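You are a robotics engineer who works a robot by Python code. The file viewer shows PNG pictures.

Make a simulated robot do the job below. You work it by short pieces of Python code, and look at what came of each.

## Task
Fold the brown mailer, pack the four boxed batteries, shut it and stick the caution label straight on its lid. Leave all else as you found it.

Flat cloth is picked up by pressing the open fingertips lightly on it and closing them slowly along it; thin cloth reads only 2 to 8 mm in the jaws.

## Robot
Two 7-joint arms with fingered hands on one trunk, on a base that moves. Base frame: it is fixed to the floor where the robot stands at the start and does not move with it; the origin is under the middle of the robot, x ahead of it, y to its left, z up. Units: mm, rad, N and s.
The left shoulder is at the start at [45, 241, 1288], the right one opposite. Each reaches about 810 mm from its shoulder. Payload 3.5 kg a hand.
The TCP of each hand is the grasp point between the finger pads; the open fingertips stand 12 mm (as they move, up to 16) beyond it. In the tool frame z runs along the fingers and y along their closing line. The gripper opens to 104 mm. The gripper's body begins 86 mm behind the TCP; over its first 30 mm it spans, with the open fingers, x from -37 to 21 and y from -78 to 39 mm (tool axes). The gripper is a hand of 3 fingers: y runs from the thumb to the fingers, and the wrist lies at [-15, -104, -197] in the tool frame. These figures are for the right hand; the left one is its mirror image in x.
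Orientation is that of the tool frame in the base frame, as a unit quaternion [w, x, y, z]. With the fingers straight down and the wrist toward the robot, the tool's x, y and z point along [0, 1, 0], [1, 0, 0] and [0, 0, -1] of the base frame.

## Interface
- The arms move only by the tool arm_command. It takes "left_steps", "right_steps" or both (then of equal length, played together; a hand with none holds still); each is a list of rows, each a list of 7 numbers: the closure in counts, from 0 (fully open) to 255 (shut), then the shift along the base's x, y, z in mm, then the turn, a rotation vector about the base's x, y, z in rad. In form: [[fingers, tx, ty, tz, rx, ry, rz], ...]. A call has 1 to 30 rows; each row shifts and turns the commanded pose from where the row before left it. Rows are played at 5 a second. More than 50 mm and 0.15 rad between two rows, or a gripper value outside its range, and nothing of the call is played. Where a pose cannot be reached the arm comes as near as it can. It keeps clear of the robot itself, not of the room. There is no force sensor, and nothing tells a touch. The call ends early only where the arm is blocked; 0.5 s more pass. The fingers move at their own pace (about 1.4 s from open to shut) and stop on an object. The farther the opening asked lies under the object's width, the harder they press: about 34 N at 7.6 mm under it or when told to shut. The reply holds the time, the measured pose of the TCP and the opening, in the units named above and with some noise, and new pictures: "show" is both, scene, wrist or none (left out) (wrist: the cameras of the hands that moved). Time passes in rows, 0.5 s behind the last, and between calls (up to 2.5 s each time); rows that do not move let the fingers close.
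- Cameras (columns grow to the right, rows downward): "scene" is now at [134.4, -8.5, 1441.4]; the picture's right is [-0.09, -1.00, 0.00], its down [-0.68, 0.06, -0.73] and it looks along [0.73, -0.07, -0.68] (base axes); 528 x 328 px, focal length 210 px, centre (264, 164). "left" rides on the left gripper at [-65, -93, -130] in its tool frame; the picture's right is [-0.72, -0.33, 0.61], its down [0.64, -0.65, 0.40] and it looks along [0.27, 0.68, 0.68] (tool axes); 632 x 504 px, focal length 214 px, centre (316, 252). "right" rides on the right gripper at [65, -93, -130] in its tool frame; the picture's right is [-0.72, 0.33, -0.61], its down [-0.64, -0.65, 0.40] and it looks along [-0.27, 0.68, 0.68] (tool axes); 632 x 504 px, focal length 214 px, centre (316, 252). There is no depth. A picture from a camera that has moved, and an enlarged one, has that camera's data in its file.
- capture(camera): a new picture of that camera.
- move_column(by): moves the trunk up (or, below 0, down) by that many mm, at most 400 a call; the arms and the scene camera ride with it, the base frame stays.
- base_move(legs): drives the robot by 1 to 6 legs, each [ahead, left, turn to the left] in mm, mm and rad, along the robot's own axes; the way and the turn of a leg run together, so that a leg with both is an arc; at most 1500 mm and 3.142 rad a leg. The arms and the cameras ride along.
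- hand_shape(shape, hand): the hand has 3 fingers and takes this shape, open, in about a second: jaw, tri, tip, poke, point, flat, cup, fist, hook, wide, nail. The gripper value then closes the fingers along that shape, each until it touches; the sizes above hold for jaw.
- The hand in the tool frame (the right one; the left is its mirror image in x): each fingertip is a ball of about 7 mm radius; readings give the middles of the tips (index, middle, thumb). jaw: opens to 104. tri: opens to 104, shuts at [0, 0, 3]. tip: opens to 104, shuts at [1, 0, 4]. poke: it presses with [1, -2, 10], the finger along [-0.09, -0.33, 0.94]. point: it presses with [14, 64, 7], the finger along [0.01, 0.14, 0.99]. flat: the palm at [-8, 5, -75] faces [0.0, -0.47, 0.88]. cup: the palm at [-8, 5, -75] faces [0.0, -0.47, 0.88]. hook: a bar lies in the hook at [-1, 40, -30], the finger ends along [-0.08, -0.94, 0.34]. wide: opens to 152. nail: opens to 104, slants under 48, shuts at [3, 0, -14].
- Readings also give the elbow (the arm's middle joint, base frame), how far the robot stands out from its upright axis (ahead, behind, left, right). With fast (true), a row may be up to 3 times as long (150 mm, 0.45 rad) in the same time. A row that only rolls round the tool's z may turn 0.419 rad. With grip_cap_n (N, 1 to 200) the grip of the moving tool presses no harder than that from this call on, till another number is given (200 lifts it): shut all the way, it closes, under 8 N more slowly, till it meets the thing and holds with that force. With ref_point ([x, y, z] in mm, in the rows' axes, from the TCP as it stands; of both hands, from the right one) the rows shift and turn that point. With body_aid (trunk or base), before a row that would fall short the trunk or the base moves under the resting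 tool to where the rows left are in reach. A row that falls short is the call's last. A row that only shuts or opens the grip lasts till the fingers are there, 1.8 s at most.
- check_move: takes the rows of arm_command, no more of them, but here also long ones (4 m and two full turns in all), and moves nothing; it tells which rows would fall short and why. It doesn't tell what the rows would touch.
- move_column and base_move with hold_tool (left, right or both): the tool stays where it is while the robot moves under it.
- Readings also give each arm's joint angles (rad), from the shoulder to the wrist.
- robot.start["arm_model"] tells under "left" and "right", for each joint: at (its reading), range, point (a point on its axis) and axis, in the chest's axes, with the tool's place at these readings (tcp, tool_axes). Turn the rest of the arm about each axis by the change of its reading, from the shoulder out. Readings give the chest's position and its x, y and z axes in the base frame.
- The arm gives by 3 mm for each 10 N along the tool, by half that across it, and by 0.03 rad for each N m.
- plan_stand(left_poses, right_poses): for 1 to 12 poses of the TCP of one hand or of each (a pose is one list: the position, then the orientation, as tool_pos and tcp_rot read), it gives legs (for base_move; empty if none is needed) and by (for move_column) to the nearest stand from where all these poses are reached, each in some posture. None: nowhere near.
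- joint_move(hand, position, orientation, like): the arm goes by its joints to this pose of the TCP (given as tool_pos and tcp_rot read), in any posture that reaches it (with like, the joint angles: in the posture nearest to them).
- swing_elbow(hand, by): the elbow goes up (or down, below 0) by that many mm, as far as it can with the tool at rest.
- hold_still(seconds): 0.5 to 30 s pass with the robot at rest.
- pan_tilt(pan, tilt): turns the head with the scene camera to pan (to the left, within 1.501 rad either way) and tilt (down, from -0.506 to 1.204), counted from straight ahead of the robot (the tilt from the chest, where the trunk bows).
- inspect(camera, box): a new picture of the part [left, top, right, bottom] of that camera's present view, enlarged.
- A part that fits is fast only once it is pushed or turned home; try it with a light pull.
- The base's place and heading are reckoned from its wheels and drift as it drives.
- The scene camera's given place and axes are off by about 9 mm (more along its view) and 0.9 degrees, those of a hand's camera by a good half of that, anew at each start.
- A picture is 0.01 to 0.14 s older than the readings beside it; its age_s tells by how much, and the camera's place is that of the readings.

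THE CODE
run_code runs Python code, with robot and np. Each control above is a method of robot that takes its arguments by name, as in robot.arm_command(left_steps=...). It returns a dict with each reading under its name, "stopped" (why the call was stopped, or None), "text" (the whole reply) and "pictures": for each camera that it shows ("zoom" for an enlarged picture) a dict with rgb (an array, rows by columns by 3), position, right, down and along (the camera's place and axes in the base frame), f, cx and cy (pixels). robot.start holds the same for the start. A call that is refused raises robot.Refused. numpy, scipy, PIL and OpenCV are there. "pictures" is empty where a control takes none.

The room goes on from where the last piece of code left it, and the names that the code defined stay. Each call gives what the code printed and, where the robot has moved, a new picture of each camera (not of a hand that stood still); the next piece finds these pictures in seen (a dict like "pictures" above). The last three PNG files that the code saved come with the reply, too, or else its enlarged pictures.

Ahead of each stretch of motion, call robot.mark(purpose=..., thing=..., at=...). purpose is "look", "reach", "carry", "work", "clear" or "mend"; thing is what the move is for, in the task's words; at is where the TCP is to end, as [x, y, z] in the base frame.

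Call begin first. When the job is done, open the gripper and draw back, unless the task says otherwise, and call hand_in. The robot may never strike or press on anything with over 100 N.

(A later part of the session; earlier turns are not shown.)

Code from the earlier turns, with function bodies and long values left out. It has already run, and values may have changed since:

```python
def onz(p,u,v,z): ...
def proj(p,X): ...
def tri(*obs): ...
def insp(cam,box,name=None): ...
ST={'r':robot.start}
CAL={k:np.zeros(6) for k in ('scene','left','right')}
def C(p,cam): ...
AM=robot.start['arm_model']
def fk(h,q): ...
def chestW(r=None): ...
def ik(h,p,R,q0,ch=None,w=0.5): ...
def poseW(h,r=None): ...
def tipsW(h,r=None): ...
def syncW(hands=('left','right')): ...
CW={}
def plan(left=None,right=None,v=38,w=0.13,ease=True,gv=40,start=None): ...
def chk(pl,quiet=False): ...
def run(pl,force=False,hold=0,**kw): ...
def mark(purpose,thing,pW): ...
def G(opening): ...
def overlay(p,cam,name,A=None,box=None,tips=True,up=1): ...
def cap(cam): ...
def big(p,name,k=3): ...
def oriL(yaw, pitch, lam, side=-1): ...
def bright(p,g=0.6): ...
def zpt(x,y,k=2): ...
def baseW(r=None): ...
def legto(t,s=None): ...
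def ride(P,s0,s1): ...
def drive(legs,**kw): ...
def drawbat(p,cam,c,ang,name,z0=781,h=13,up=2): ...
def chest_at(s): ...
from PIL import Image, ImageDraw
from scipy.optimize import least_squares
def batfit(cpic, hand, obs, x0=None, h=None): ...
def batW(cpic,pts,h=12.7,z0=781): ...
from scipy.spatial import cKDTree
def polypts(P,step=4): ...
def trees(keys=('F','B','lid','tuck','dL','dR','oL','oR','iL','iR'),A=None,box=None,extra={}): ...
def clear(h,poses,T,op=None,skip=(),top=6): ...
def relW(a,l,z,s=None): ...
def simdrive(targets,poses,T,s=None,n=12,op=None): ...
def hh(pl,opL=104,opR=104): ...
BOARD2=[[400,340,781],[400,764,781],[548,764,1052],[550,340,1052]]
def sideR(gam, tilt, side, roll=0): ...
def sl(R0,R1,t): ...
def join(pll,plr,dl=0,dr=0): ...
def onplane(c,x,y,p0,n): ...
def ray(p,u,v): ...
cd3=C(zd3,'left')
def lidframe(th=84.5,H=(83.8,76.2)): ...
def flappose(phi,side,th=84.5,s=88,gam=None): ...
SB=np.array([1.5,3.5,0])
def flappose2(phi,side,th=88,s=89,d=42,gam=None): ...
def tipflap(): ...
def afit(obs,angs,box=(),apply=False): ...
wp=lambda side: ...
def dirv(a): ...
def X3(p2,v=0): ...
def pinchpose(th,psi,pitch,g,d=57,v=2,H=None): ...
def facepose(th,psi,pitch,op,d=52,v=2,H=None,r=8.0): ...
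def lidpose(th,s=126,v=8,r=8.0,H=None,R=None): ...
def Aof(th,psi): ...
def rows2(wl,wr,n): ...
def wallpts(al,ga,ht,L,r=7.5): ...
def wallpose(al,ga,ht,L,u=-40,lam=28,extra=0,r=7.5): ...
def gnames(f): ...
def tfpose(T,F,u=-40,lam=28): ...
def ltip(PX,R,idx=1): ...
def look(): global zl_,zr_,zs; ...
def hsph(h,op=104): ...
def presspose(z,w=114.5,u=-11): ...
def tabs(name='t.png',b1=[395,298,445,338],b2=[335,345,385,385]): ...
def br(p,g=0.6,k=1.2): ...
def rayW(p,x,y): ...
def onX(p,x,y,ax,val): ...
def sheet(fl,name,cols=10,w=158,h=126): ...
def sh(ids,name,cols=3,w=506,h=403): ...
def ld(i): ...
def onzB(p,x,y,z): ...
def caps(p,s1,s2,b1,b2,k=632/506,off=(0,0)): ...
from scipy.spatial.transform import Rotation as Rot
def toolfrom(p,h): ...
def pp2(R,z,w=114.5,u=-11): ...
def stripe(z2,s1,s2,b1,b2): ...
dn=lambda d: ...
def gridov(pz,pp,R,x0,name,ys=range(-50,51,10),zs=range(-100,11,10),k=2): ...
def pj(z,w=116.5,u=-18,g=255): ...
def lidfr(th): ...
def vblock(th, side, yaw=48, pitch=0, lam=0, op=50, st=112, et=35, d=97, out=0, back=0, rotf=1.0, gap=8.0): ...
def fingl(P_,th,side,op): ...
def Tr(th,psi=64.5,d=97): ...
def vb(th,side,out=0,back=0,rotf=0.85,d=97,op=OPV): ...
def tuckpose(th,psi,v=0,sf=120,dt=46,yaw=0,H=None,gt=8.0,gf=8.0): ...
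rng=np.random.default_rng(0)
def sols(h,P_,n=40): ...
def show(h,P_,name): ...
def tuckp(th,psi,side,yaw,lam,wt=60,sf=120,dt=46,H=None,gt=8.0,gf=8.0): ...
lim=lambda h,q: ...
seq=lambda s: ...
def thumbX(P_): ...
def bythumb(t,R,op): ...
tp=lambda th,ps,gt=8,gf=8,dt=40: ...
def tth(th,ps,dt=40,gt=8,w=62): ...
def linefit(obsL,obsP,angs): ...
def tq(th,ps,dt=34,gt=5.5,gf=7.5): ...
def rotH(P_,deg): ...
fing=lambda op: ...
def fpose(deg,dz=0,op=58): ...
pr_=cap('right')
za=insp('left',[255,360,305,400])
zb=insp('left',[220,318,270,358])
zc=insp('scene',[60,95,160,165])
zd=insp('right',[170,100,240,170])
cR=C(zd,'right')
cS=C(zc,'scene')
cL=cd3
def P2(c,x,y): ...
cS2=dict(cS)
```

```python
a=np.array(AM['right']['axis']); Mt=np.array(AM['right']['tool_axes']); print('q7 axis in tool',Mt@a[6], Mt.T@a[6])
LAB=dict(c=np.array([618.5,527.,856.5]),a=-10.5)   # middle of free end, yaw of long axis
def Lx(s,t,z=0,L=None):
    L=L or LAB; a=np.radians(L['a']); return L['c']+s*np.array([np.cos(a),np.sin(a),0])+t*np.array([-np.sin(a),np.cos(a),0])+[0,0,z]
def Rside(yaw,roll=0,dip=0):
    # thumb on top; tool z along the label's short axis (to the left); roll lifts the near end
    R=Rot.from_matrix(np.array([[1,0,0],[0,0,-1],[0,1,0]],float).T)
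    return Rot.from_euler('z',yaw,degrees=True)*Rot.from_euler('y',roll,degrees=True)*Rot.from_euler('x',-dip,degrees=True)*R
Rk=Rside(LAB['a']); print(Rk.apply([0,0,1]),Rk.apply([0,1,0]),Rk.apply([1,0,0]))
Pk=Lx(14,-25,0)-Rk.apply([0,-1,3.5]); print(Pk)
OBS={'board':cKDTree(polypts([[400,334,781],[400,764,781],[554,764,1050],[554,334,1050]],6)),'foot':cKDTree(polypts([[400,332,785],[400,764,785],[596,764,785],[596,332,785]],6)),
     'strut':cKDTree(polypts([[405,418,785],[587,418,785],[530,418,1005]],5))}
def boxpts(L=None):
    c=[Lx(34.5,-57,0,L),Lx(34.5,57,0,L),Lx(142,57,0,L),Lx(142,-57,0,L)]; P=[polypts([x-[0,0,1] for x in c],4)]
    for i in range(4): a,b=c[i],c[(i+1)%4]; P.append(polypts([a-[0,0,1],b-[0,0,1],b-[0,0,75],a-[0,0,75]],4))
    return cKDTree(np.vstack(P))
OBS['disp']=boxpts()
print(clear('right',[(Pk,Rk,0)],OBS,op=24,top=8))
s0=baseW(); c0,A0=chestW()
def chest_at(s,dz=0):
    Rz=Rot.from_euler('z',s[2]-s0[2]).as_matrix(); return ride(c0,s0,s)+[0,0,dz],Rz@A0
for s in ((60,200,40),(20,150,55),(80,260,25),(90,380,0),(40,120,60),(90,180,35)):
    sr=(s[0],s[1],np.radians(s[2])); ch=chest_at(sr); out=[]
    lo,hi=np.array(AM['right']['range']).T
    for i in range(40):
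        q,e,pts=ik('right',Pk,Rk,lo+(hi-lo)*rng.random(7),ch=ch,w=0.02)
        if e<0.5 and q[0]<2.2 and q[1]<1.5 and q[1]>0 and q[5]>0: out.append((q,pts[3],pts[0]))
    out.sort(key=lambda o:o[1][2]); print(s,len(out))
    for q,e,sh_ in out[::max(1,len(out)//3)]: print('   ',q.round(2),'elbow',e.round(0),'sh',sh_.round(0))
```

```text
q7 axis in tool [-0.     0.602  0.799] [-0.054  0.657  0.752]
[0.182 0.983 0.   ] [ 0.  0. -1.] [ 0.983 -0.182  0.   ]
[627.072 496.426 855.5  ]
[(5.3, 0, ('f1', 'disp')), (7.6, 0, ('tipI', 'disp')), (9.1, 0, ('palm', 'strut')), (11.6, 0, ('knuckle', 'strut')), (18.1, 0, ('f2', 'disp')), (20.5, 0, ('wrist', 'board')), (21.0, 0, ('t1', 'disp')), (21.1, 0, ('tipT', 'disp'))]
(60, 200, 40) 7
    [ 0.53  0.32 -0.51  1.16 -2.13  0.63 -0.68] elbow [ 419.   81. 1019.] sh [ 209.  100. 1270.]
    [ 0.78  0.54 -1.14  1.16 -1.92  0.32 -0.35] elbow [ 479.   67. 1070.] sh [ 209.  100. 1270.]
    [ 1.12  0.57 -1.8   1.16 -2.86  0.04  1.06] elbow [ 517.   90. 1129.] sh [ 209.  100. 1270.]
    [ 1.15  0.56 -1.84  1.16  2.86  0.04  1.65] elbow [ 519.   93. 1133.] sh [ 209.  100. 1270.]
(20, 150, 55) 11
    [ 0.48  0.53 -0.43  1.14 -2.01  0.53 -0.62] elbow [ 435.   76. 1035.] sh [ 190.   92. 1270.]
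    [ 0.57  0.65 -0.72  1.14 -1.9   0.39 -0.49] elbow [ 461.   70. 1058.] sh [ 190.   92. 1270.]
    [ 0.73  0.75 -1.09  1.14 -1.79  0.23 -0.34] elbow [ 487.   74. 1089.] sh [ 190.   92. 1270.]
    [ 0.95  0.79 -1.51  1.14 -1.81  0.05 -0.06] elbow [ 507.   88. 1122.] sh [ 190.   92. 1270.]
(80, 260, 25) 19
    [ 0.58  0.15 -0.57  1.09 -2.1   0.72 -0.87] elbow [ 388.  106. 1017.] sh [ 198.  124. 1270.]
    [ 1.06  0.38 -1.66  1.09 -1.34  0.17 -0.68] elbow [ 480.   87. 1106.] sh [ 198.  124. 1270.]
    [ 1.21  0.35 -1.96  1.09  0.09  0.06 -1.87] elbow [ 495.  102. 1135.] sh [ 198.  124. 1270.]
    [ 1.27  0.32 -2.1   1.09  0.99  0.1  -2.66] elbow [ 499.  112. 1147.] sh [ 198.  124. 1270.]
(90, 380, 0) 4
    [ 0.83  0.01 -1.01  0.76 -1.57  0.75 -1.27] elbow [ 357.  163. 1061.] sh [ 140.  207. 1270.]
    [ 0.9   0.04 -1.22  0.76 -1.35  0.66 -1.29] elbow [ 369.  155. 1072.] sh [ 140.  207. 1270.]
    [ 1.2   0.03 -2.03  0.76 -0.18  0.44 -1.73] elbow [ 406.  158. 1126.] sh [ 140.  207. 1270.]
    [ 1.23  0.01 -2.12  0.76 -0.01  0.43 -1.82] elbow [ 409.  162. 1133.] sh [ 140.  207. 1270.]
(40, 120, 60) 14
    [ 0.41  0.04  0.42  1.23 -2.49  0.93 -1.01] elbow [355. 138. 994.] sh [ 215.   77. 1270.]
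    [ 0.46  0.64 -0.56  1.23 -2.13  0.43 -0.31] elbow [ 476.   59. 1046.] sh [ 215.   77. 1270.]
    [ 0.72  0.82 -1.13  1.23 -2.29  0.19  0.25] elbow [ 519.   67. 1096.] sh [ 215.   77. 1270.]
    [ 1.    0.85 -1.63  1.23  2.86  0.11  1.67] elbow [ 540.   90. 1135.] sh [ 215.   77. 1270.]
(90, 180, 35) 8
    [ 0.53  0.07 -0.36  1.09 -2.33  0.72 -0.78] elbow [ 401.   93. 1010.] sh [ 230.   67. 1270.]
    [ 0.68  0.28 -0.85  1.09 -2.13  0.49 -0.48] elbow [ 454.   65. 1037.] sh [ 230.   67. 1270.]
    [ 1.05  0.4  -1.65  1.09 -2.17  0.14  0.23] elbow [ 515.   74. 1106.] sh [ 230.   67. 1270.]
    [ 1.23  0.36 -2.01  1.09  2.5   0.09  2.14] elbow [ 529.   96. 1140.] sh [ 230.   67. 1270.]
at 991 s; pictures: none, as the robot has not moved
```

```python
for xy in ((146,406),(330,205),(513,0)):
    print('strut edge',onplane(cR,*zpt(*xy),np.array([0,420.,0]),np.array([0,1.,0])).round(0))
def fkW(h,q,ch=None):
    c,A=ch or chestW(); t,M,pts,_=fk(h,q); return c+A@t,Rot.from_matrix(A@M),pts@A.T+c
S1=(60.,200.,np.radians(40))
Ppre=Pk-200*Rk.apply([0,0,1])+[12,0,85]
p_now=ride(Ppre,S1,s0); R_now=Rot.from_euler('z',s0[2]-S1[2])*Rk
qr=np.array(ST['r']['right_joint angles'])
qT,e,pts=ik('right',p_now,R_now,np.array([0.4,0.5,-0.5,1.6,-2.1,0.6,-0.6]),w=2); print(Ppre.round(0),p_now.round(0),qT.round(2),e,pts[3].round(0))
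off=CW['right'][0]-fkW('right',qr)[0]
way=[]
for t in np.linspace(0,1,9)[1:]:
    q=qr+(qT-qr)*t; p,R,pts=fkW('right',q); way.append((p+off*(1-t)+[0,0,35*np.sin(np.pi*t)],R,G(55)+(G(30)-G(55))*t))
way[-1]=(p_now,R_now,G(30))
Tb=trees(keys=('F','B','lid','oL','oR')); Tb['bench']=cKDTree(polypts([[305,-253,781],[305,900,781],[1000,900,781],[1000,-253,781]],10))
plr=plan(right=way,v=36,w=0.145)['right']
RLp=oriL(-62,-6,0,1)
pll=plan(left=[(CW['left'][0]+[-5,20,35],CW['left'][1],G(45)),(np.array([385,40,960.]),RLp,G(8))],v=20,w=0.1)['left']
pl=join(pll,plr); print(len(plr),len(pll),[w_[0].round(0) for w_ in way])
print(clear('right',pl['right'],Tb,top=3),clear('left',pl['left'],Tb,top=2),hh(pl,40,50)); chk(pl)
legs=simdrive([S1],{'right':pl['right'][-1][:2],'left':pl['left'][-1][:2]},{**Tb,**OBS},op=30); print(legs)
```

```text
strut edge [586. 420. 784.]
strut edge [572. 420. 833.]
strut edge [558. 420. 881.]
[603. 300. 940.] [ 464. -380.  940.] [-0.04  0.91 -0.2   1.92 -1.92  0.65 -0.49] 0.020825161613956276 [  38. -580. 1079.]
21 11 [array([ 432., -226.,  932.]), array([ 439., -256.,  936.]), array([ 447., -284.,  941.]), array([ 454., -309.,  946.]), array([ 460., -331.,  949.]), array([ 464., -349.,  949.]), array([ 465., -365.,  946.]), array([ 464., -380.,  940.])]
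[(53.8, 0, ('tipT', 'oR')), (59.9, 0, ('tipT', 'lid')), (64.9, 0, ('t1', 'oR'))] [(30.4, 0, ('tipT', 'F')), (33.4, 0, ('tipT', 'lid'))] (133.5, 0, 'f1', 'f1')
check: left hand would fall short: row 8, 9, 10, 11 (row 8: joint 3, 5 at its end (1 is at the shoulder); short by 7.0 mm and 0.087 rad; another posture of the arm reaches the last pose; with body_aid the robot looks for a place from which the rows are in reach)
left fingertips at the last pose, as now bent (base frame): [[549.0, -480.0, 954.0], [563.0, -470.0, 954.0], [512.0, -417.0, 963.0]]
right fingertips at the last pose, as now bent (base frame): [[711.0, -839.0, 907.0], [697.0, -828.0, 907.0], [705.0, -836.0, 976.0]]
right [(35.3, 4, ('f2', 'oR')), (36.4, 4, ('f1', 'B')), (36.9, 4, ('f2', 'B')), (37.1, 5, ('knuckle', 'B'))] end [603. 300. 940.]
left [(85.5, 6, ('tipM', 'board')), (87.5, 6, ('f1', 'board')), (87.8, 1, ('tipI', 'oL')), (88.5, 0, ('tipM', 'oL'))] end [271. 569. 960.]
base u max 62.860845459613735 leg dist 352.8138293323871
[[177.17874469804084, 266.86540670429355, 0.7031317007977318]]
at 991 s; pictures: scene
```

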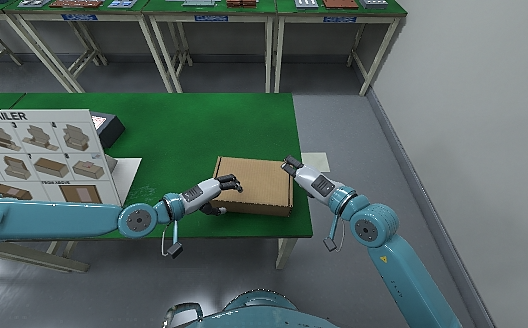

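```python
RLp=oriL(-55,16,-10,1)
pll=plan(left=[(CW['left'][0]+[0,20,35],CW['left'][1],G(45)),(np.array([400,45,950.]),RLp,G(8))],v=14,w=0.08)['left']
pl=join(pll,plr)
if chk(pl):
    legs=simdrive([S1],{'right':pl['right'][-1][:2],'left':pl['left'][-1][:2]},{**Tb,**OBS},op=30)
    mark('reach','caution label on its dispenser',Pk)
    r=run(pl)
```

```text
check: every row is in reach
left fingertips at the last pose, as now bent (base frame): [[566.0, -470.0, 960.0], [579.0, -459.0, 957.0], [523.0, -414.0, 939.0]]
right fingertips at the last pose, as now bent (base frame): [[711.0, -839.0, 907.0], [697.0, -828.0, 907.0], [705.0, -836.0, 976.0]]
right [(35.3, 4, ('f2', 'oR')), (36.4, 4, ('f1', 'B')), (36.9, 4, ('f2', 'B')), (37.1, 5, ('knuckle', 'B'))] end [603. 300. 940.]
left [(69.5, 6, ('tipM', 'board')), (72.3, 6, ('f1', 'board')), (74.9, 0, ('tipT', 'oL')), (77.7, 0, ('tipT', 'F'))] end [279. 582. 950.]
base u max 62.860845459613735 leg dist 352.8138293323871
left p [399.5  43.  952. ] ypr [-63.4  16.4  -9.7] err [-0.5 -2.   2. ] rot err [-0.2  0.  -0.1] open 8.4 tips [[-5.4, 11.2, 4.1], [11.4, 10.6, 3.8], [-0.4, -11.8, 2.8]] q [ 1.54  1.06 -2.01  1.94  2.22 -0.28 -0.84] elbow [ 205.  387. 1238.]
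right p [ 464.1 -378.7  940.8] ypr [-141.   -89.9    0. ] err [0.1 0.8 0.3] rot err [-0.1  0.  -0.2] open 30.4 tips [[5.7, 22.4, 4.2], [-11.1, 22.9, 4.7], [-0.8, -22.7, 2.6]] q [ 0.84  1.31 -1.44  1.92 -2.31  0.13  0.3 ] elbow [ 111. -627. 1200.]
at 996 s; pictures: scene, right, left
```

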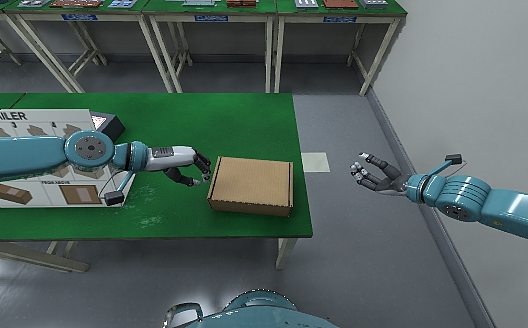

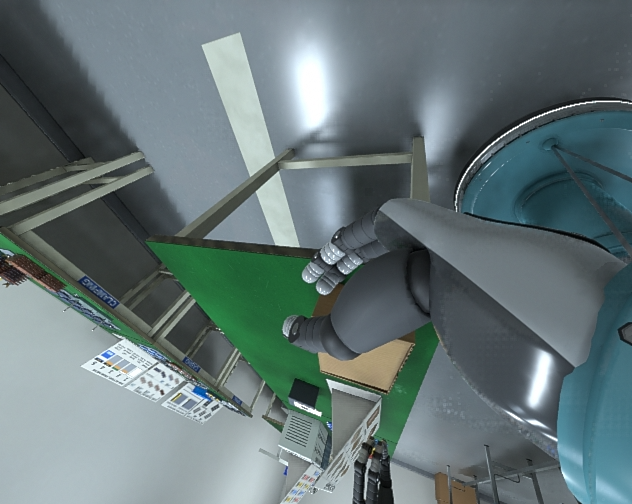

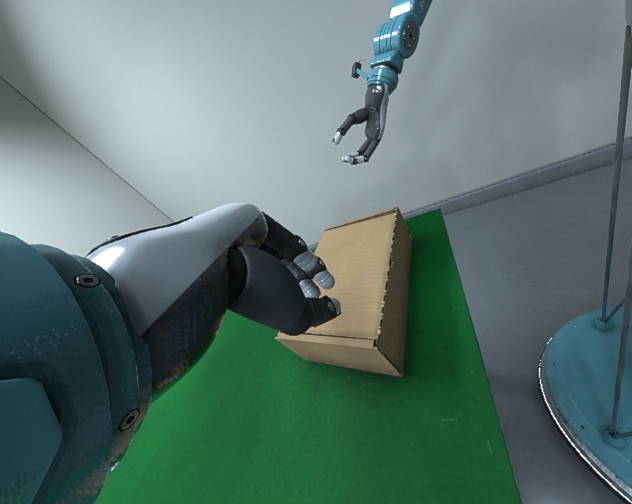

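```python
zbox0=insp('scene',[195,145,305,225]); overlay(bright(zbox0,0.7),'scene','zs.png',up=2)
r=drive(legs); syncW()
pr_=cap('right'); ps=cap('scene'); big(bright(pr_,0.7),'r.png',2); big(ps,'s.png',2)
```

```text
base [ 58. 205.] 40.5
left p [276.4 585.4 953.5] ypr [-22.5  16.5  -9.7] err [ 2.5 -3.7  3.5] rot err [-0.2 -0.2  0. ] open 8.4 tips [[-5.4, 11.2, 4.1], [11.4, 10.6, 3.8], [-0.4, -11.8, 2.8]] q [ 1.54  1.06 -2.01  1.94  2.22 -0.28 -0.84] elbow [ -93.  717. 1241.]
right p [601.3 305.6 941.2] ypr [-100.2  -90.    -0.1] err [ 1.8 -3.6  0.7] rot err [ 0.   0.1 -0.1] open 30.4 tips [[5.7, 22.4, 4.2], [-11.1, 22.9, 4.7], [-0.8, -22.7, 2.6]] q [ 0.84  1.31 -1.44  1.92 -2.31  0.12  0.3 ] elbow [ 492. -113. 1196.]
at 999 s; pictures: scene, right, left, zs.png, r.png, s.png
```

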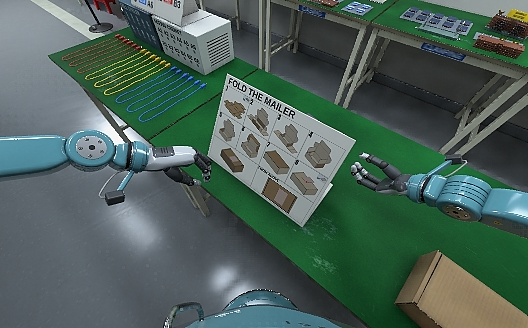

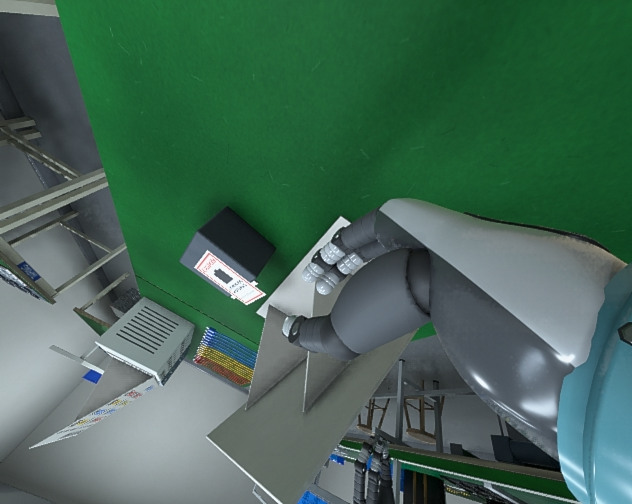

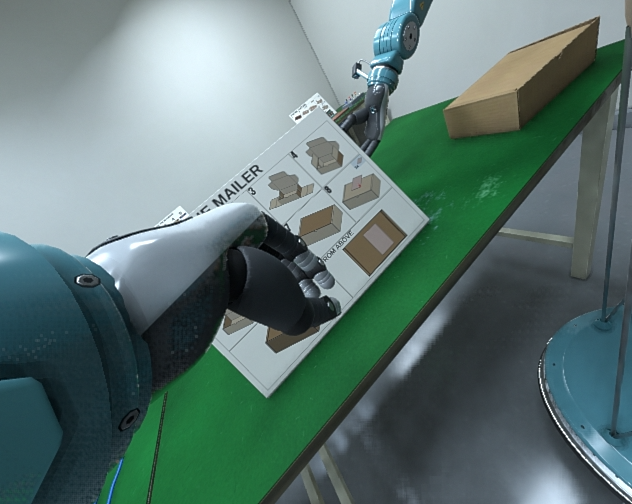

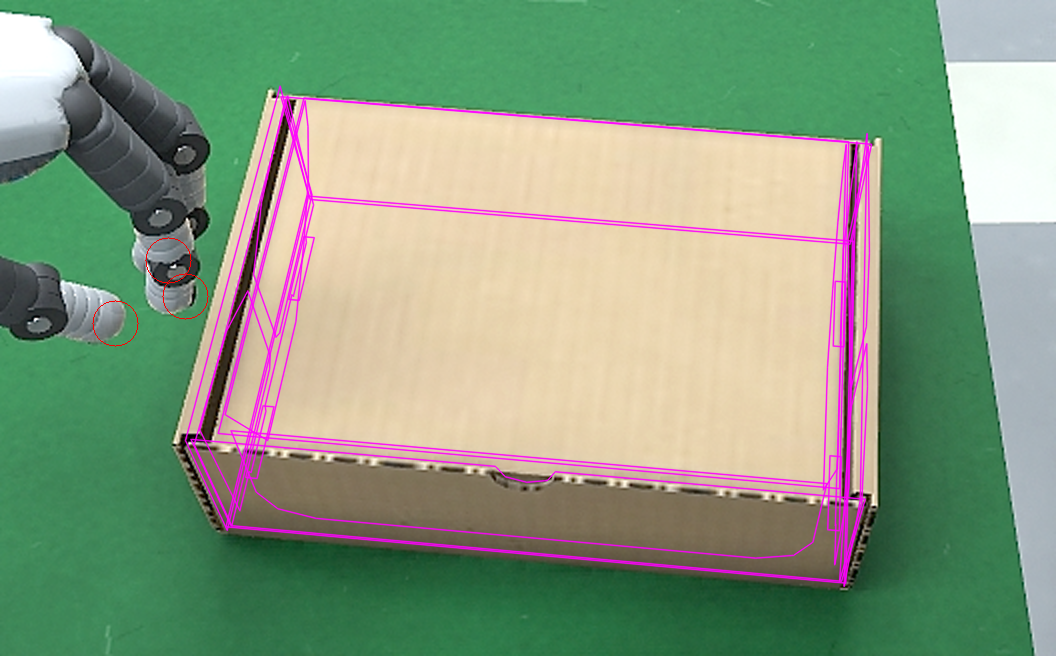

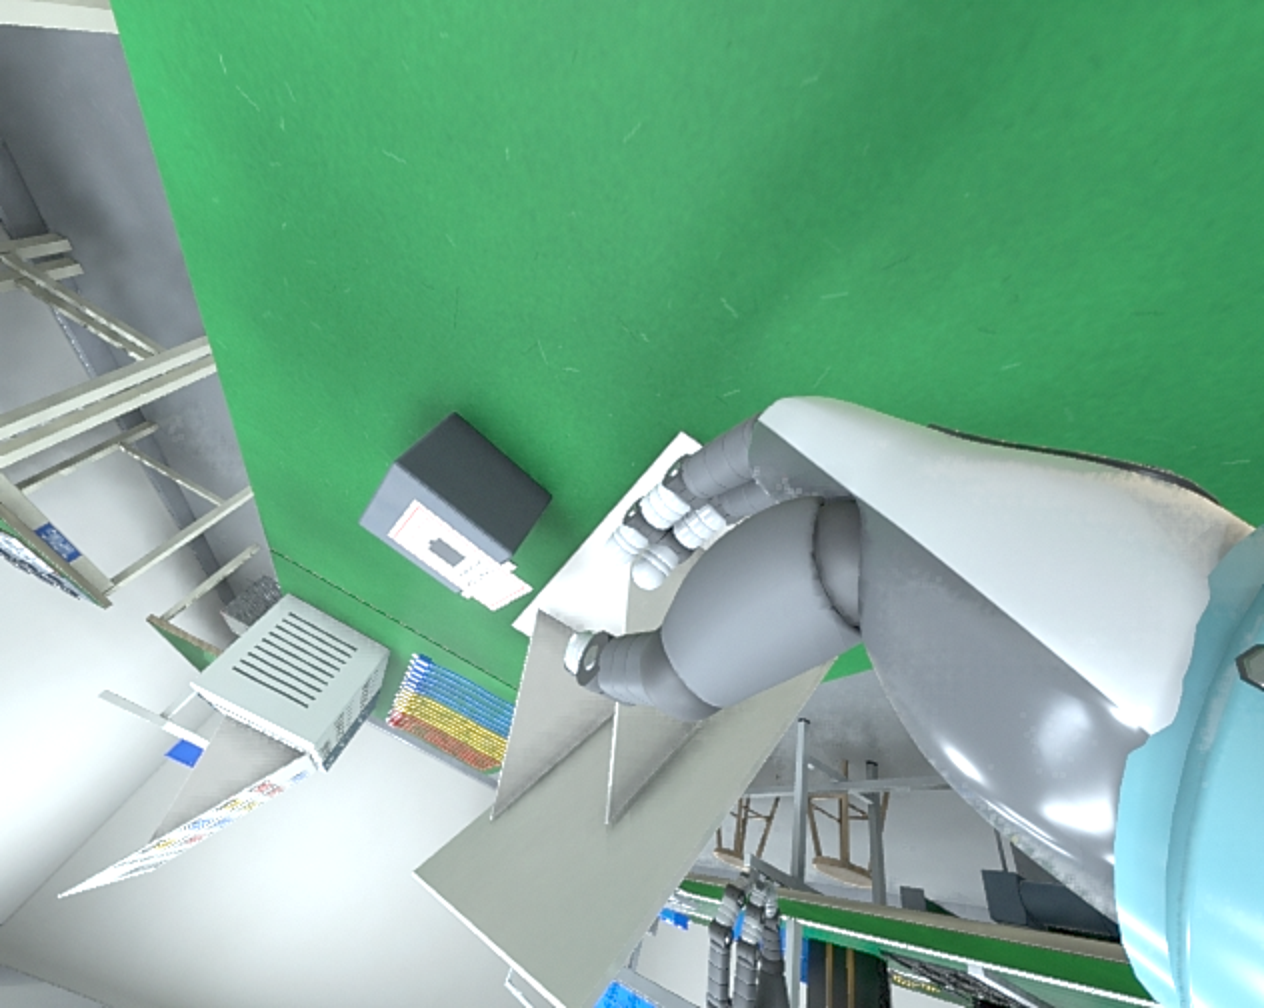

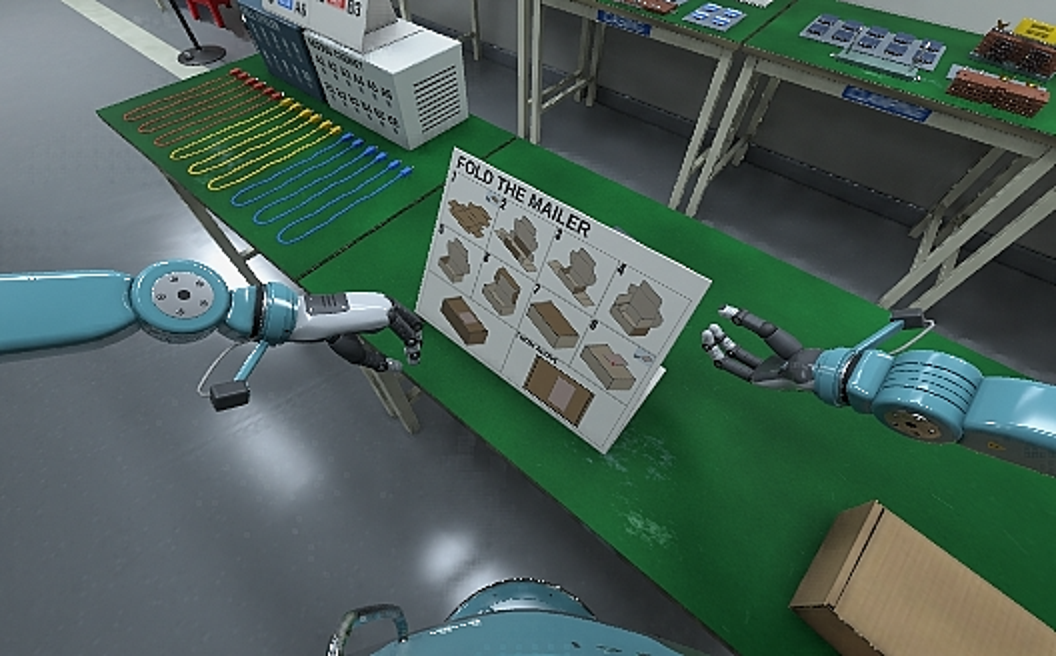

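```python
zA=insp('right',[172,200,292,320]); big(zA,'a.png',2); cA=C(zA,'right')
zB=insp('right',[225,265,280,315]); big(zB,'b.png',2); cB=C(zB,'right')
```

```text
at 999 s; pictures: a.png, b.png
```

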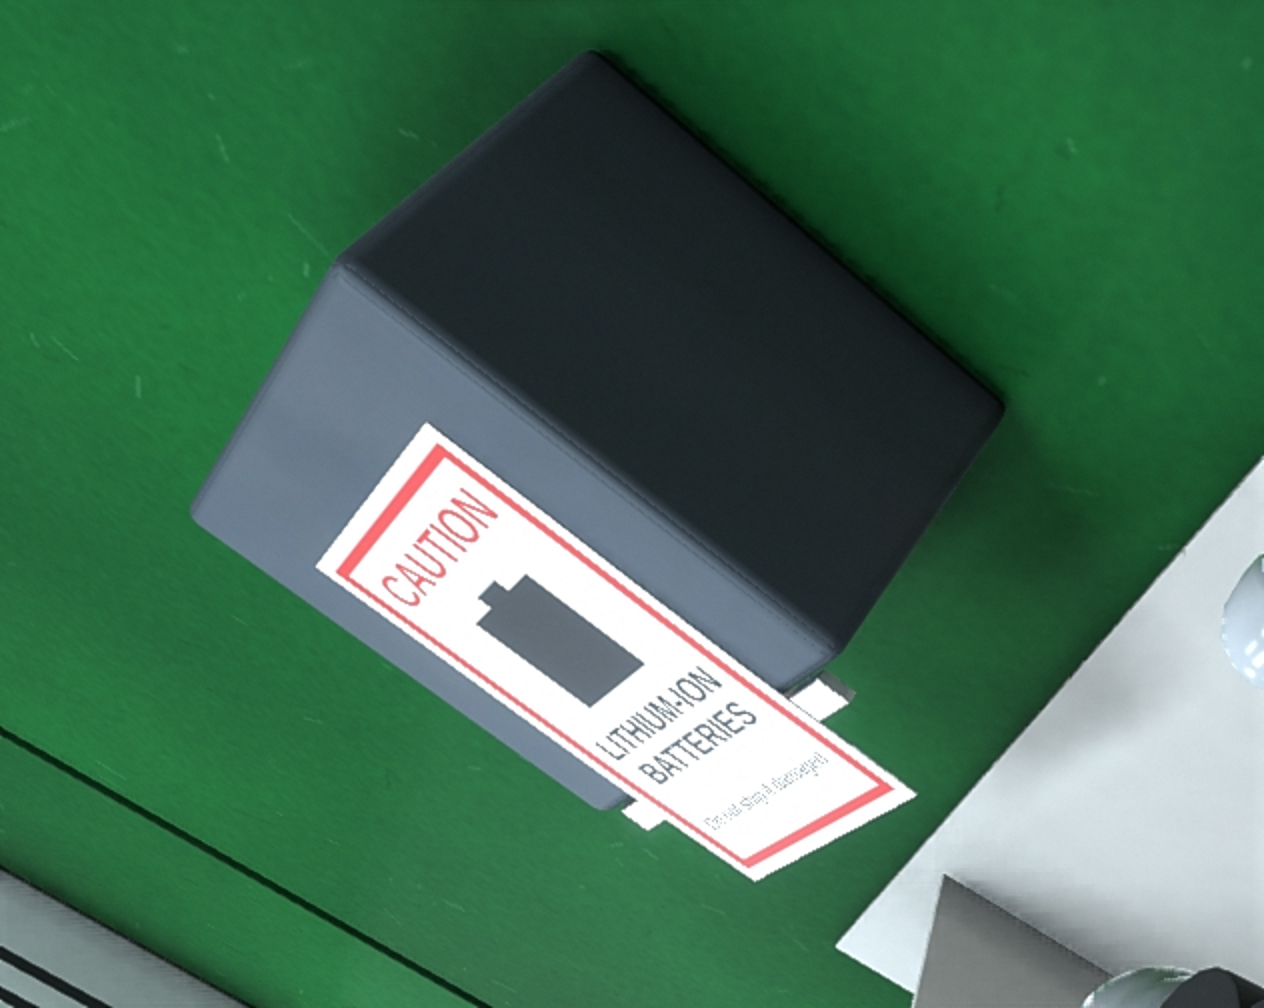

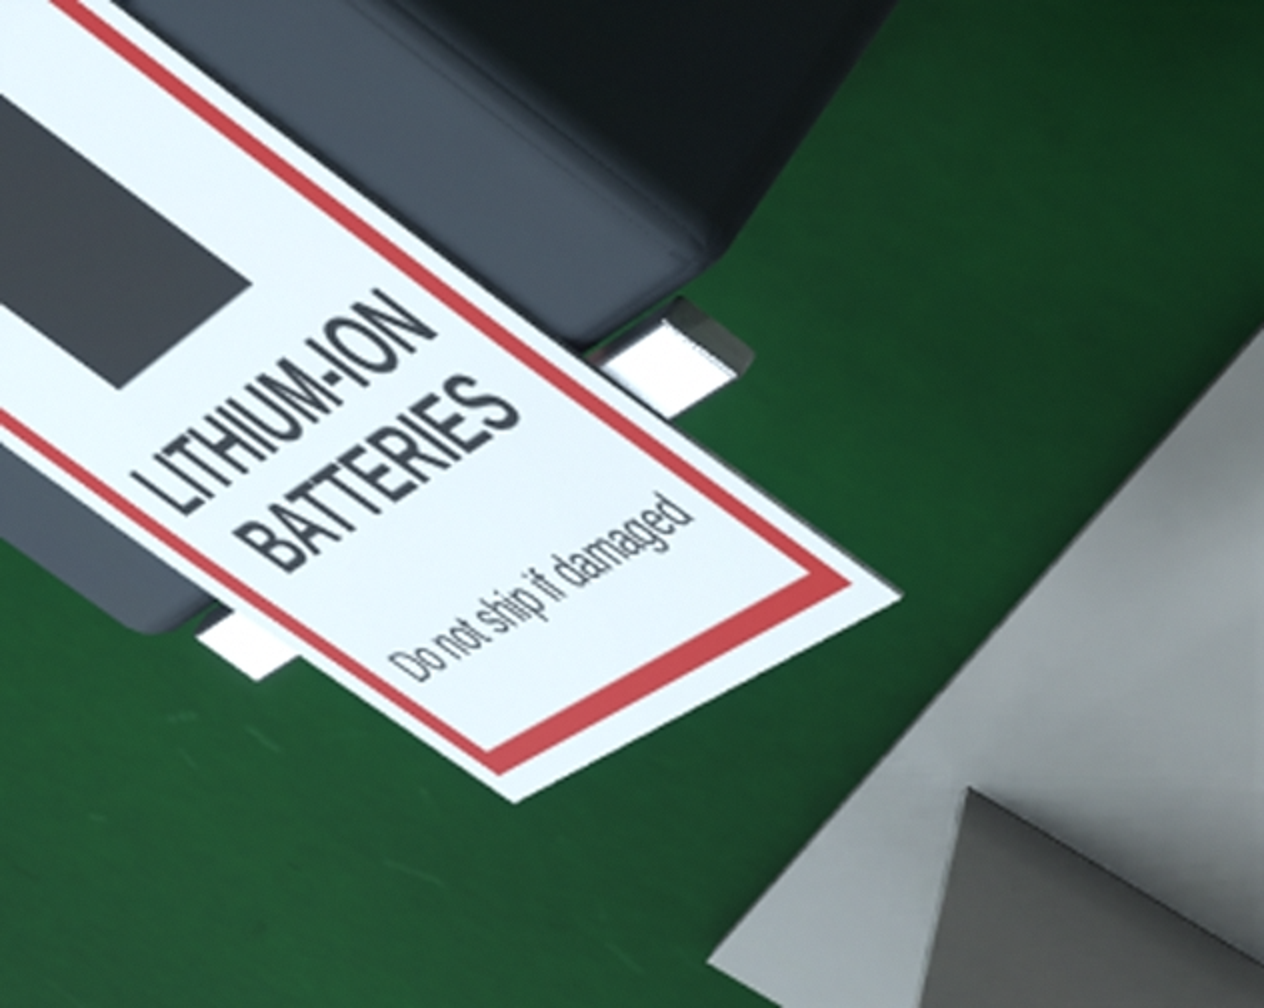

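```python
for z_ in (853,856.5,860):
    Q=[onz(cA,*zpt(*xy),z_) for xy in ((916,795),(756,882),(316,566),(428,423))]
    print(z_,[q.round(1) for q in Q],[np.linalg.norm(Q[i]-Q[(i+1)%4]).round(1) for i in range(4)],np.degrees(np.arctan2(*(Q[3]-Q[0]+Q[2]-Q[1])[1::-1])).round(1),np.degrees(np.arctan2(*(Q[1]-Q[0]+Q[2]-Q[3])[1::-1])).round(1))
bN=onz(cA,*zpt(1008,405),781); bF=onz(cA,*zpt(594,48),781); print('bottom',bN.round(1),bF.round(1))
for b,xy in ((bN,(838,657)),(bF,(340,259))):
    o,d=ray(cA,*zpt(*xy)); t=np.linalg.norm(b[:2]-o[:2])/np.linalg.norm(d[:2]); print('top',(o+d*t).round(1))
print('plate',[onz(cB,*zpt(*xy),856).round(1) for xy in ((738,374),(665,319),(257,681),(196,636),(670,420))],'end',onz(cB,*zpt(902,596),856.5).round(1))
cw=C(pr_,'right'); print('foot',onz(cw,*zpt(682,432),785).round(0),onz(cw,*zpt(512,625),785).round(0),'strut2',onz(cw,*zpt(540,610),785).round(0))
for xy in ((608,824),(615,715),(628,610)): print('strut',onplane(cw,*zpt(*xy),np.array([0,420.,0]),np.array([0,1.,0])).round(0))
print([np.round(proj(cw,t)*2,0) for t in tipsW('right')])
```

```text
853 [array([615.2, 496.4, 853. ]), array([629.7, 570.8, 853. ]), array([741.9, 551.3, 853. ]), array([726.3, 476.3, 853. ])] [np.float64(75.8), np.float64(113.8), np.float64(76.6), np.float64(112.9)] -10.0 78.6
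856.5 [array([615.7, 489.6, 856.5]), array([630. , 562.5, 856.5]), array([739.8, 543.4, 856.5]), array([724.5, 470. , 856.5])] [np.float64(74.3), np.float64(111.5), np.float64(75.1), np.float64(110.5)] -10.0 78.6
860 [array([616.2, 482.9, 860. ]), array([630.2, 554.3, 860. ]), array([737.7, 535.6, 860. ]), array([722.7, 463.7, 860. ])] [np.float64(72.7), np.float64(109.2), np.float64(73.5), np.float64(108.2)] -10.0 78.6
bottom [644.1 468.7 781. ] [748.3 449.  781. ]
top [642.8 468.7 852.5]
top [748.1 449.1 851.2]
plate [array([636.5, 474.2, 856. ]), array([643.5, 473.1, 856. ]), array([655.8, 570.1, 856. ]), array([662.6, 568.6, 856. ]), array([638.7, 486.2, 856. ])] end [615.6 489.3 856.5]
foot [598. 331. 785.] [594. 741. 785.] strut2 [581. 660. 785.]
strut [522. 420. 982.]
strut [539. 420. 933.]
strut [557. 420. 867.]
[array([614., 557.]), array([642., 581.]), array([584., 664.])]
at 999 s; pictures: none, as the robot has not moved
```

```python
LAB=dict(c=np.array([622.8,526.0,856.5]),a=-10.5)
def boxpts(L=None):
    c=[Lx(30.5,-59,0,L),Lx(30.5,59,0,L),Lx(138,59,0,L),Lx(138,-59,0,L)]; P=[polypts([x-[0,0,1] for x in c],4)]
    for i in range(4): a,b=c[i],c[(i+1)%4]; P.append(polypts([a-[0,0,1],b-[0,0,1],b-[0,0,75],a-[0,0,75]],4))
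    return cKDTree(np.vstack(P))
OBS['disp']=boxpts()
OBS['strut']=cKDTree(polypts([[405,419,785],[584,419,785],[523,419,984]],5))
OBS['plate']=cKDTree(polypts([Lx(23.3,-50,-1.5),Lx(23.3,50,-1.5),Lx(30,50,-1.5),Lx(30,-50,-1.5)],2))
Rk=Rside(-10.5)
def pk(back=0,up=0,s=10,op=22,t=-25.5): return Lx(s,t-back,up)-Rk.apply([0,-1,3.5]),Rk,G(op)
way=[pk(130,30,s=16,op=26),pk(75,4,s=12),pk(32,0)]
pl=plan(right=way,v=30)
print(len(pl['right']),clear('right',pl['right']+[pk(15),pk(0)],OBS,op=22,top=7))
if chk(pl):
    r=run(pl)
    pr_=cap('right'); big(pr_,'r.png',2)
    zC=insp('right',[255,245,365,345]); big(zC,'a.png',2); cC=C(zC,'right')
```

```text
8 [(5.1, 9, ('f1', 'disp')), (7.6, 7, ('tipI', 'disp')), (10.5, 8, ('tipI', 'plate')), (14.4, 9, ('palm', 'strut')), (15.7, 8, ('knuckle', 'strut')), (16.0, 9, ('tipT', 'plate')), (16.4, 9, ('t1', 'plate'))]
check: every row is in reach
right fingertips at the last pose, as now bent (base frame): [[675.0, 24.0, 832.0], [658.0, 23.0, 832.0], [669.0, 23.0, 878.0]]
right p [619.9 465.4 856. ] ypr [-100.6  -90.3   -0.2] err [-1.6  1.2  0.5] rot err [ 0.4  0.2 -0.1] open 22.4 tips [[5.9, 18.4, 3.0], [-10.3, 17.7, 4.2], [-0.3, -19.6, 2.6]] q [ 0.95  0.7  -1.54  1.29 -2.22  0.11  0.22] elbow [ 509.   48. 1110.]
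at 1001 s; pictures: scene, right, r.png, a.png
```

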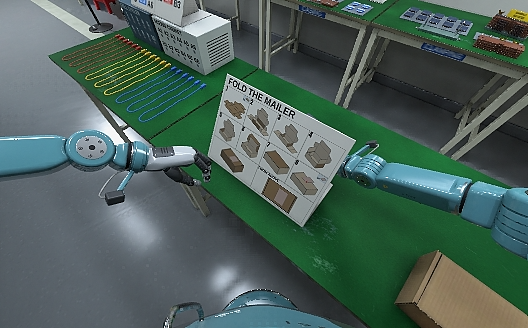

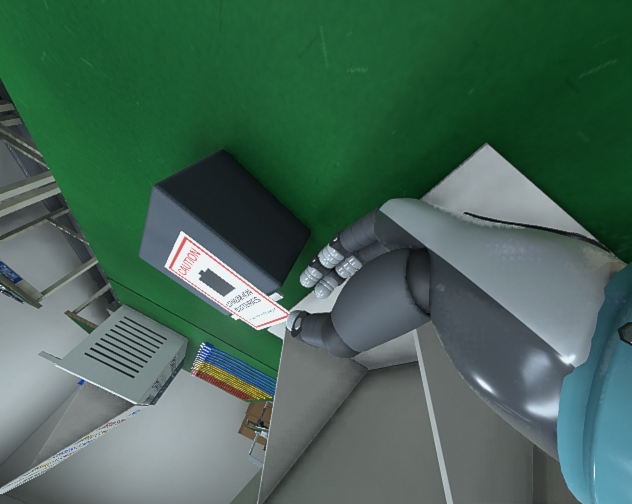

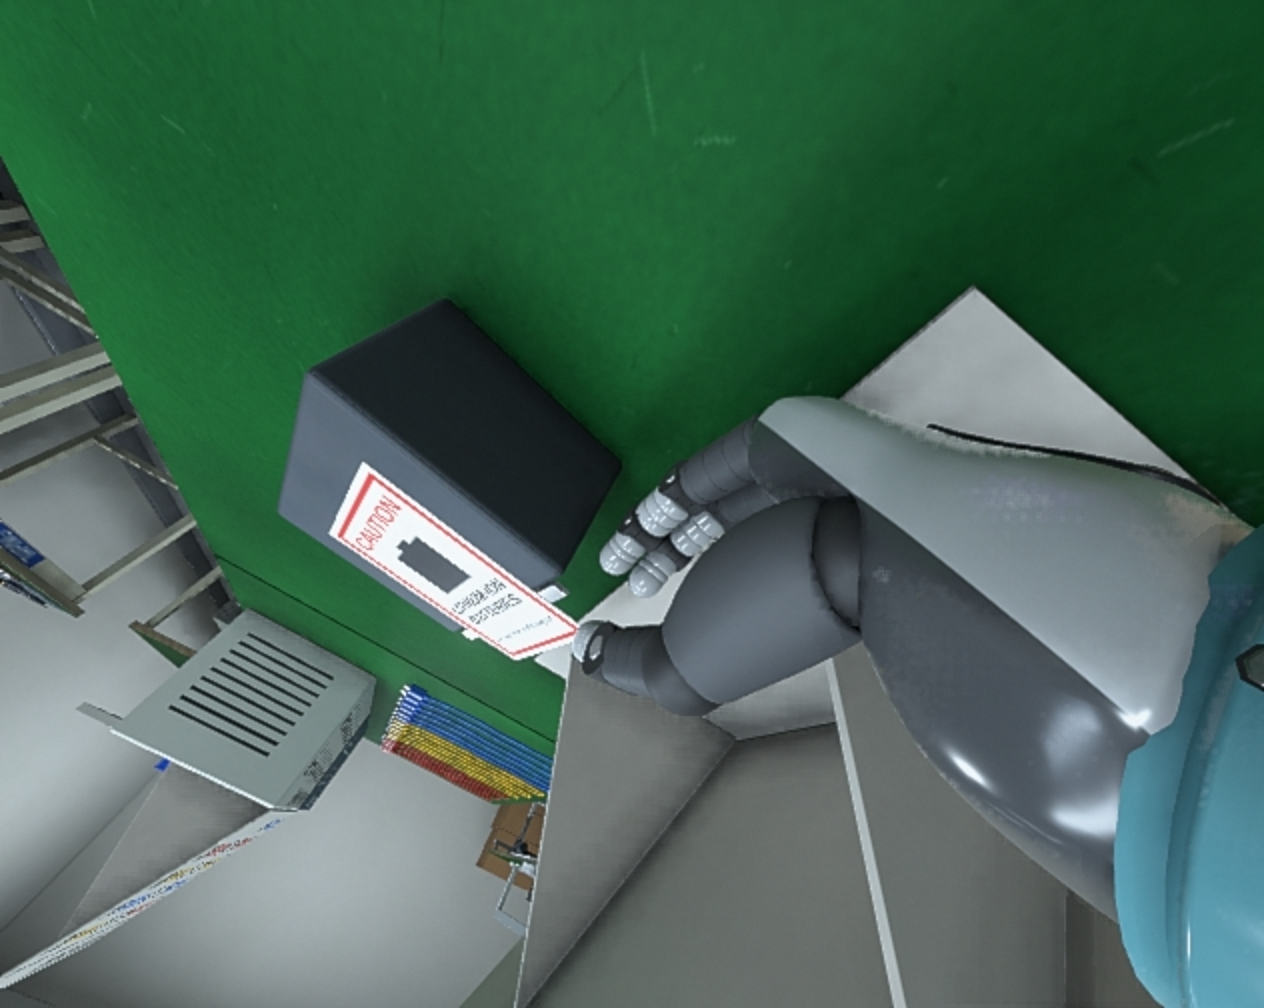

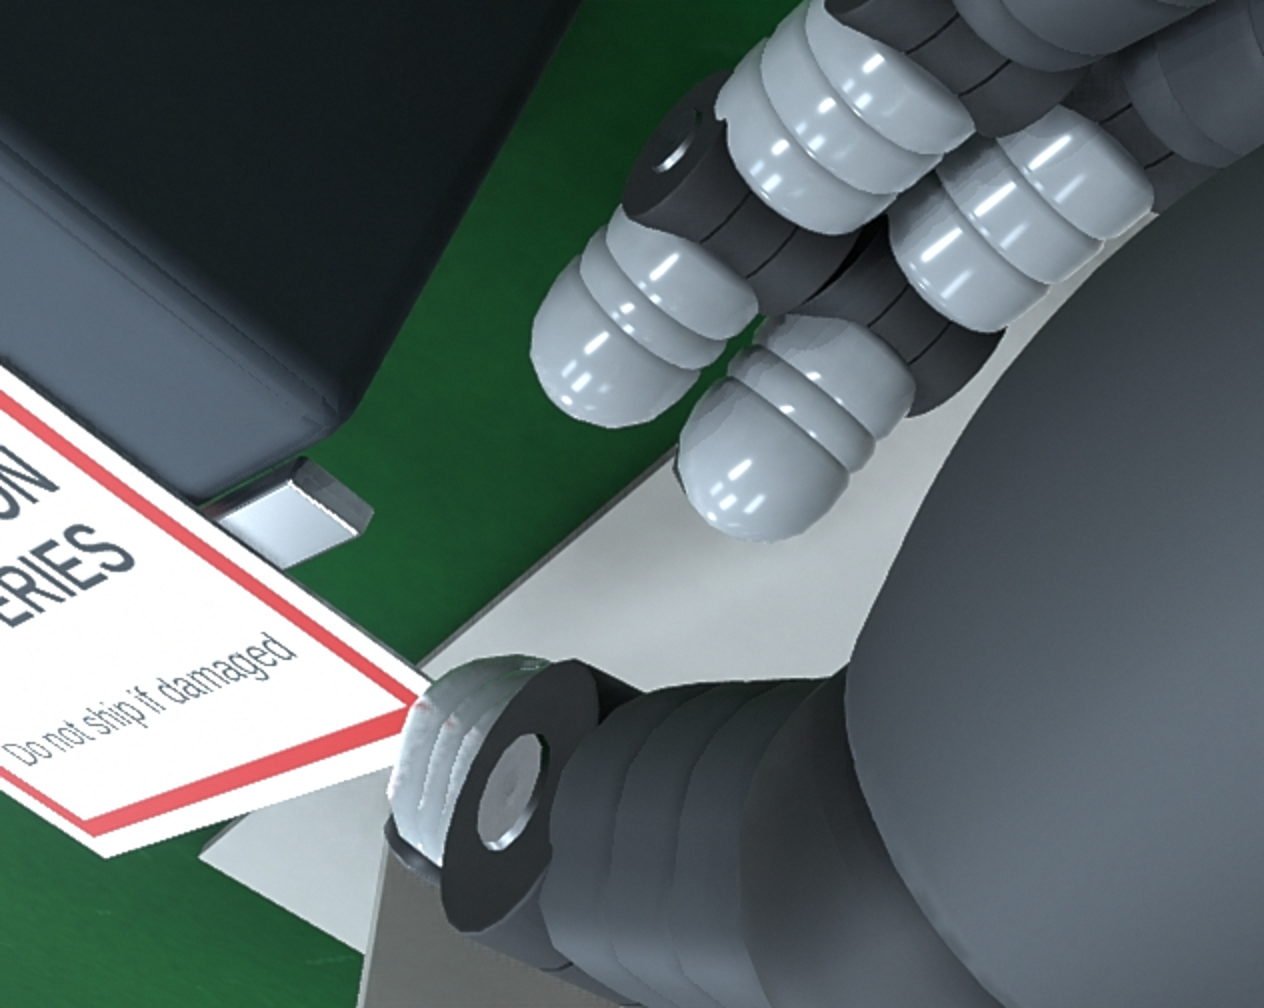

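```python
zD=insp('right',[150,215,300,345]); big(zD,'b.png',2); cD=C(zD,'right')
tw=tipsW('right'); pW,RW_=poseW('right')
tw=[pW+RW_.apply(t) for t in ([6,18.2,3.8],[-11,18.2,4.0])]
dl=[]
for t,xy in zip(tw,((613,347),(763,456))):
    o,d=ray(cC,*zpt(*xy)); q=o+d*((t-o)@d); dl.append(t-q); print('tip minus seen (tool)',RW_.inv().apply(t-q).round(1),'dist',((t-o)@d).round(0))
dC=np.mean(dl,0)
def sh_(c): q=dict(c); q['position']=c['position']+dC; return q
for n,a,b in (('plate R out',P2(cB,738,374),P2(cC,358,533)),('plate R in',P2(cB,665,319),P2(cC,293,481)),('NL',P2(cB,515,803),P2(cC,106,858)),('red NL',P2(cB,498,775),P2(cC,92,837)),('red NR in',P2(cB,810,572),P2(cC,392,704))):
    X_,e=tri((sh_(a[0]),)+a[1:],(sh_(b[0]),)+b[1:]); print(n,X_.round(1),e,'tool',RW_.inv().apply(X_-pW).round(1))
```

```text
tip minus seen (tool) [-1.3 -3.2  2. ] dist 176.0
tip minus seen (tool) [-1.9 -4.4  2.5] dist 183.0
plate R out [635.3 481.4 857.3] [0.1, 0.1] tool [12.2 -1.3 18.6]
plate R in [642.3 476.7 859.3] [0.0, 0.0] tool [19.9 -3.3 15.2]
NL [628.7 572.8 856.7] [0.2, 0.2] tool [-11.2  -0.  107.2]
red NL [631.5 569.7 856.6] [0.2, 0.2] tool [ -7.8   0.  104.6]
red NR in [620.8 509.5 854.1] [0.3, 0.3] tool [-7.3  2.2 43.5]
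at 1001 s; pictures: b.png
```

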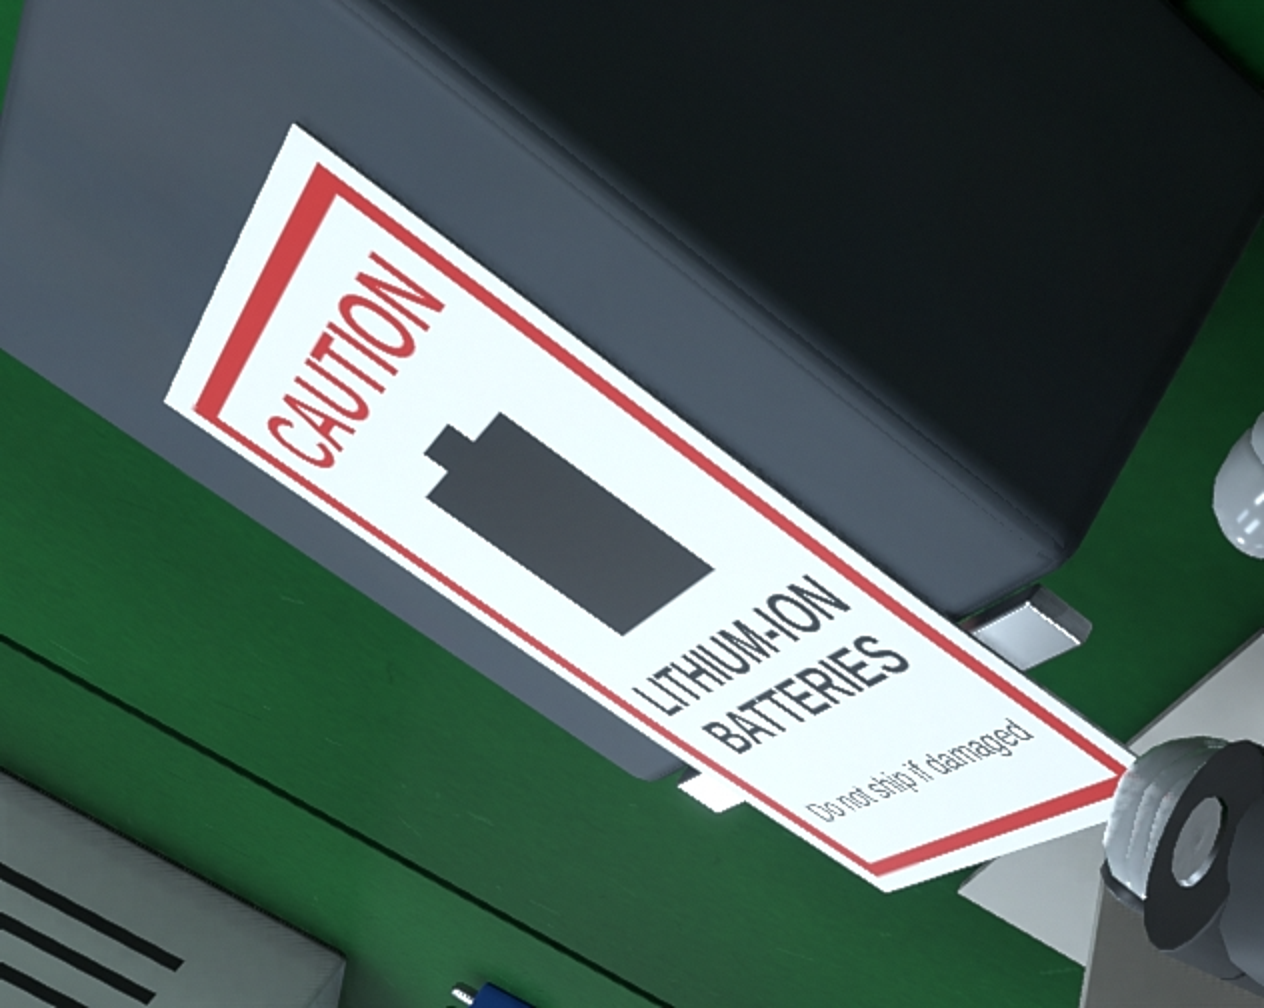

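```python
ob=[(cA,(916,795),0),(cA,(756,882),1),(cA,(316,566),2),(cA,(428,423),3),(cD,(888,891),1),(cD,(164,401),2),(cD,(294,123),3),(cC,(106,858),1),(cB,(902,596),0),(cB,(515,803),1)]
def res(x):
    L=dict(c=x[:3],a=x[3]); Q=[Lx(0,-x[5]/2,0,L),Lx(0,x[5]/2,0,L),Lx(x[4],x[5]/2,0,L),Lx(x[4],-x[5]/2,0,L)]; r=[]
    for c,xy,i in ob:
        o,d=ray(sh_(c),*zpt(*xy)); v=Q[i]-o; r+=list(v-d*(v@d))
    return r
s=least_squares(res,[622,526,856,-10.5,111,74.5]); print(s.x.round(1),np.abs(s.fun).max().round(1))
LAB=dict(c=s.x[:3].copy(),a=s.x[3]); LL,LW=s.x[4:6]
for n,P_ in (('near right',Lx(0,-LW/2)),('near left',Lx(0,LW/2)),('plate',onz(sh_(cC),*zpt(358,533),LAB['c'][2]-0.5)),('plate at label',onz(sh_(cC),*zpt(285,570),LAB['c'][2]-0.5))): print(n,RW_.inv().apply(P_-pW).round(1))
```

```text
[621.  540.7 854.9 -10.9 114.5  76.3] 0.9
near right [-12.9   1.3  36. ]
near left [-12.6   1.8 112.3]
plate [10.3  1.7 23.8]
plate at label [10.3  1.7 36. ]
at 1001 s; pictures: none, as the robot has not moved
```

```python
p0,R_,g0=CW['right']; d_=R_.apply([-1.8,2.4,44.3])
pl={'right':[(p0+R_.apply([-1.8,2.4,10]),R_,g0),(p0+R_.apply([-1.8,2.4,28]),R_,g0),(p0+R_.apply([-1.8,2.4,39]),R_,g0),(p0+d_,R_,g0)]}
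r=run(pl)
pW,RW_=poseW('right')
for n,P_ in (('near right',Lx(0,-LW/2)),('near left',Lx(0,LW/2))): print(n,RW_.inv().apply(P_-pW).round(1))
zE=insp('right',[180,220,370,360]); big(zE,'a.png',2); cE=C(zE,'right')
```

```text
right p [626.4 508.8 852.7] ypr [-100.6  -90.2   -0.2] err [-1.5  0.7 -0.4] rot err [ 0.2  0.1 -0.1] open 22.4 tips [[5.9, 18.4, 3.0], [-10.3, 17.7, 4.2], [-0.3, -19.6, 2.6]] q [ 1.09  0.55 -1.73  1.11 -2.06  0.04  0.22] elbow [ 512.  101. 1120.]
near right [-11.3  -2.2  -7.8]
near left [-10.9  -2.   68.5]
at 1002 s; pictures: scene, right, a.png
```

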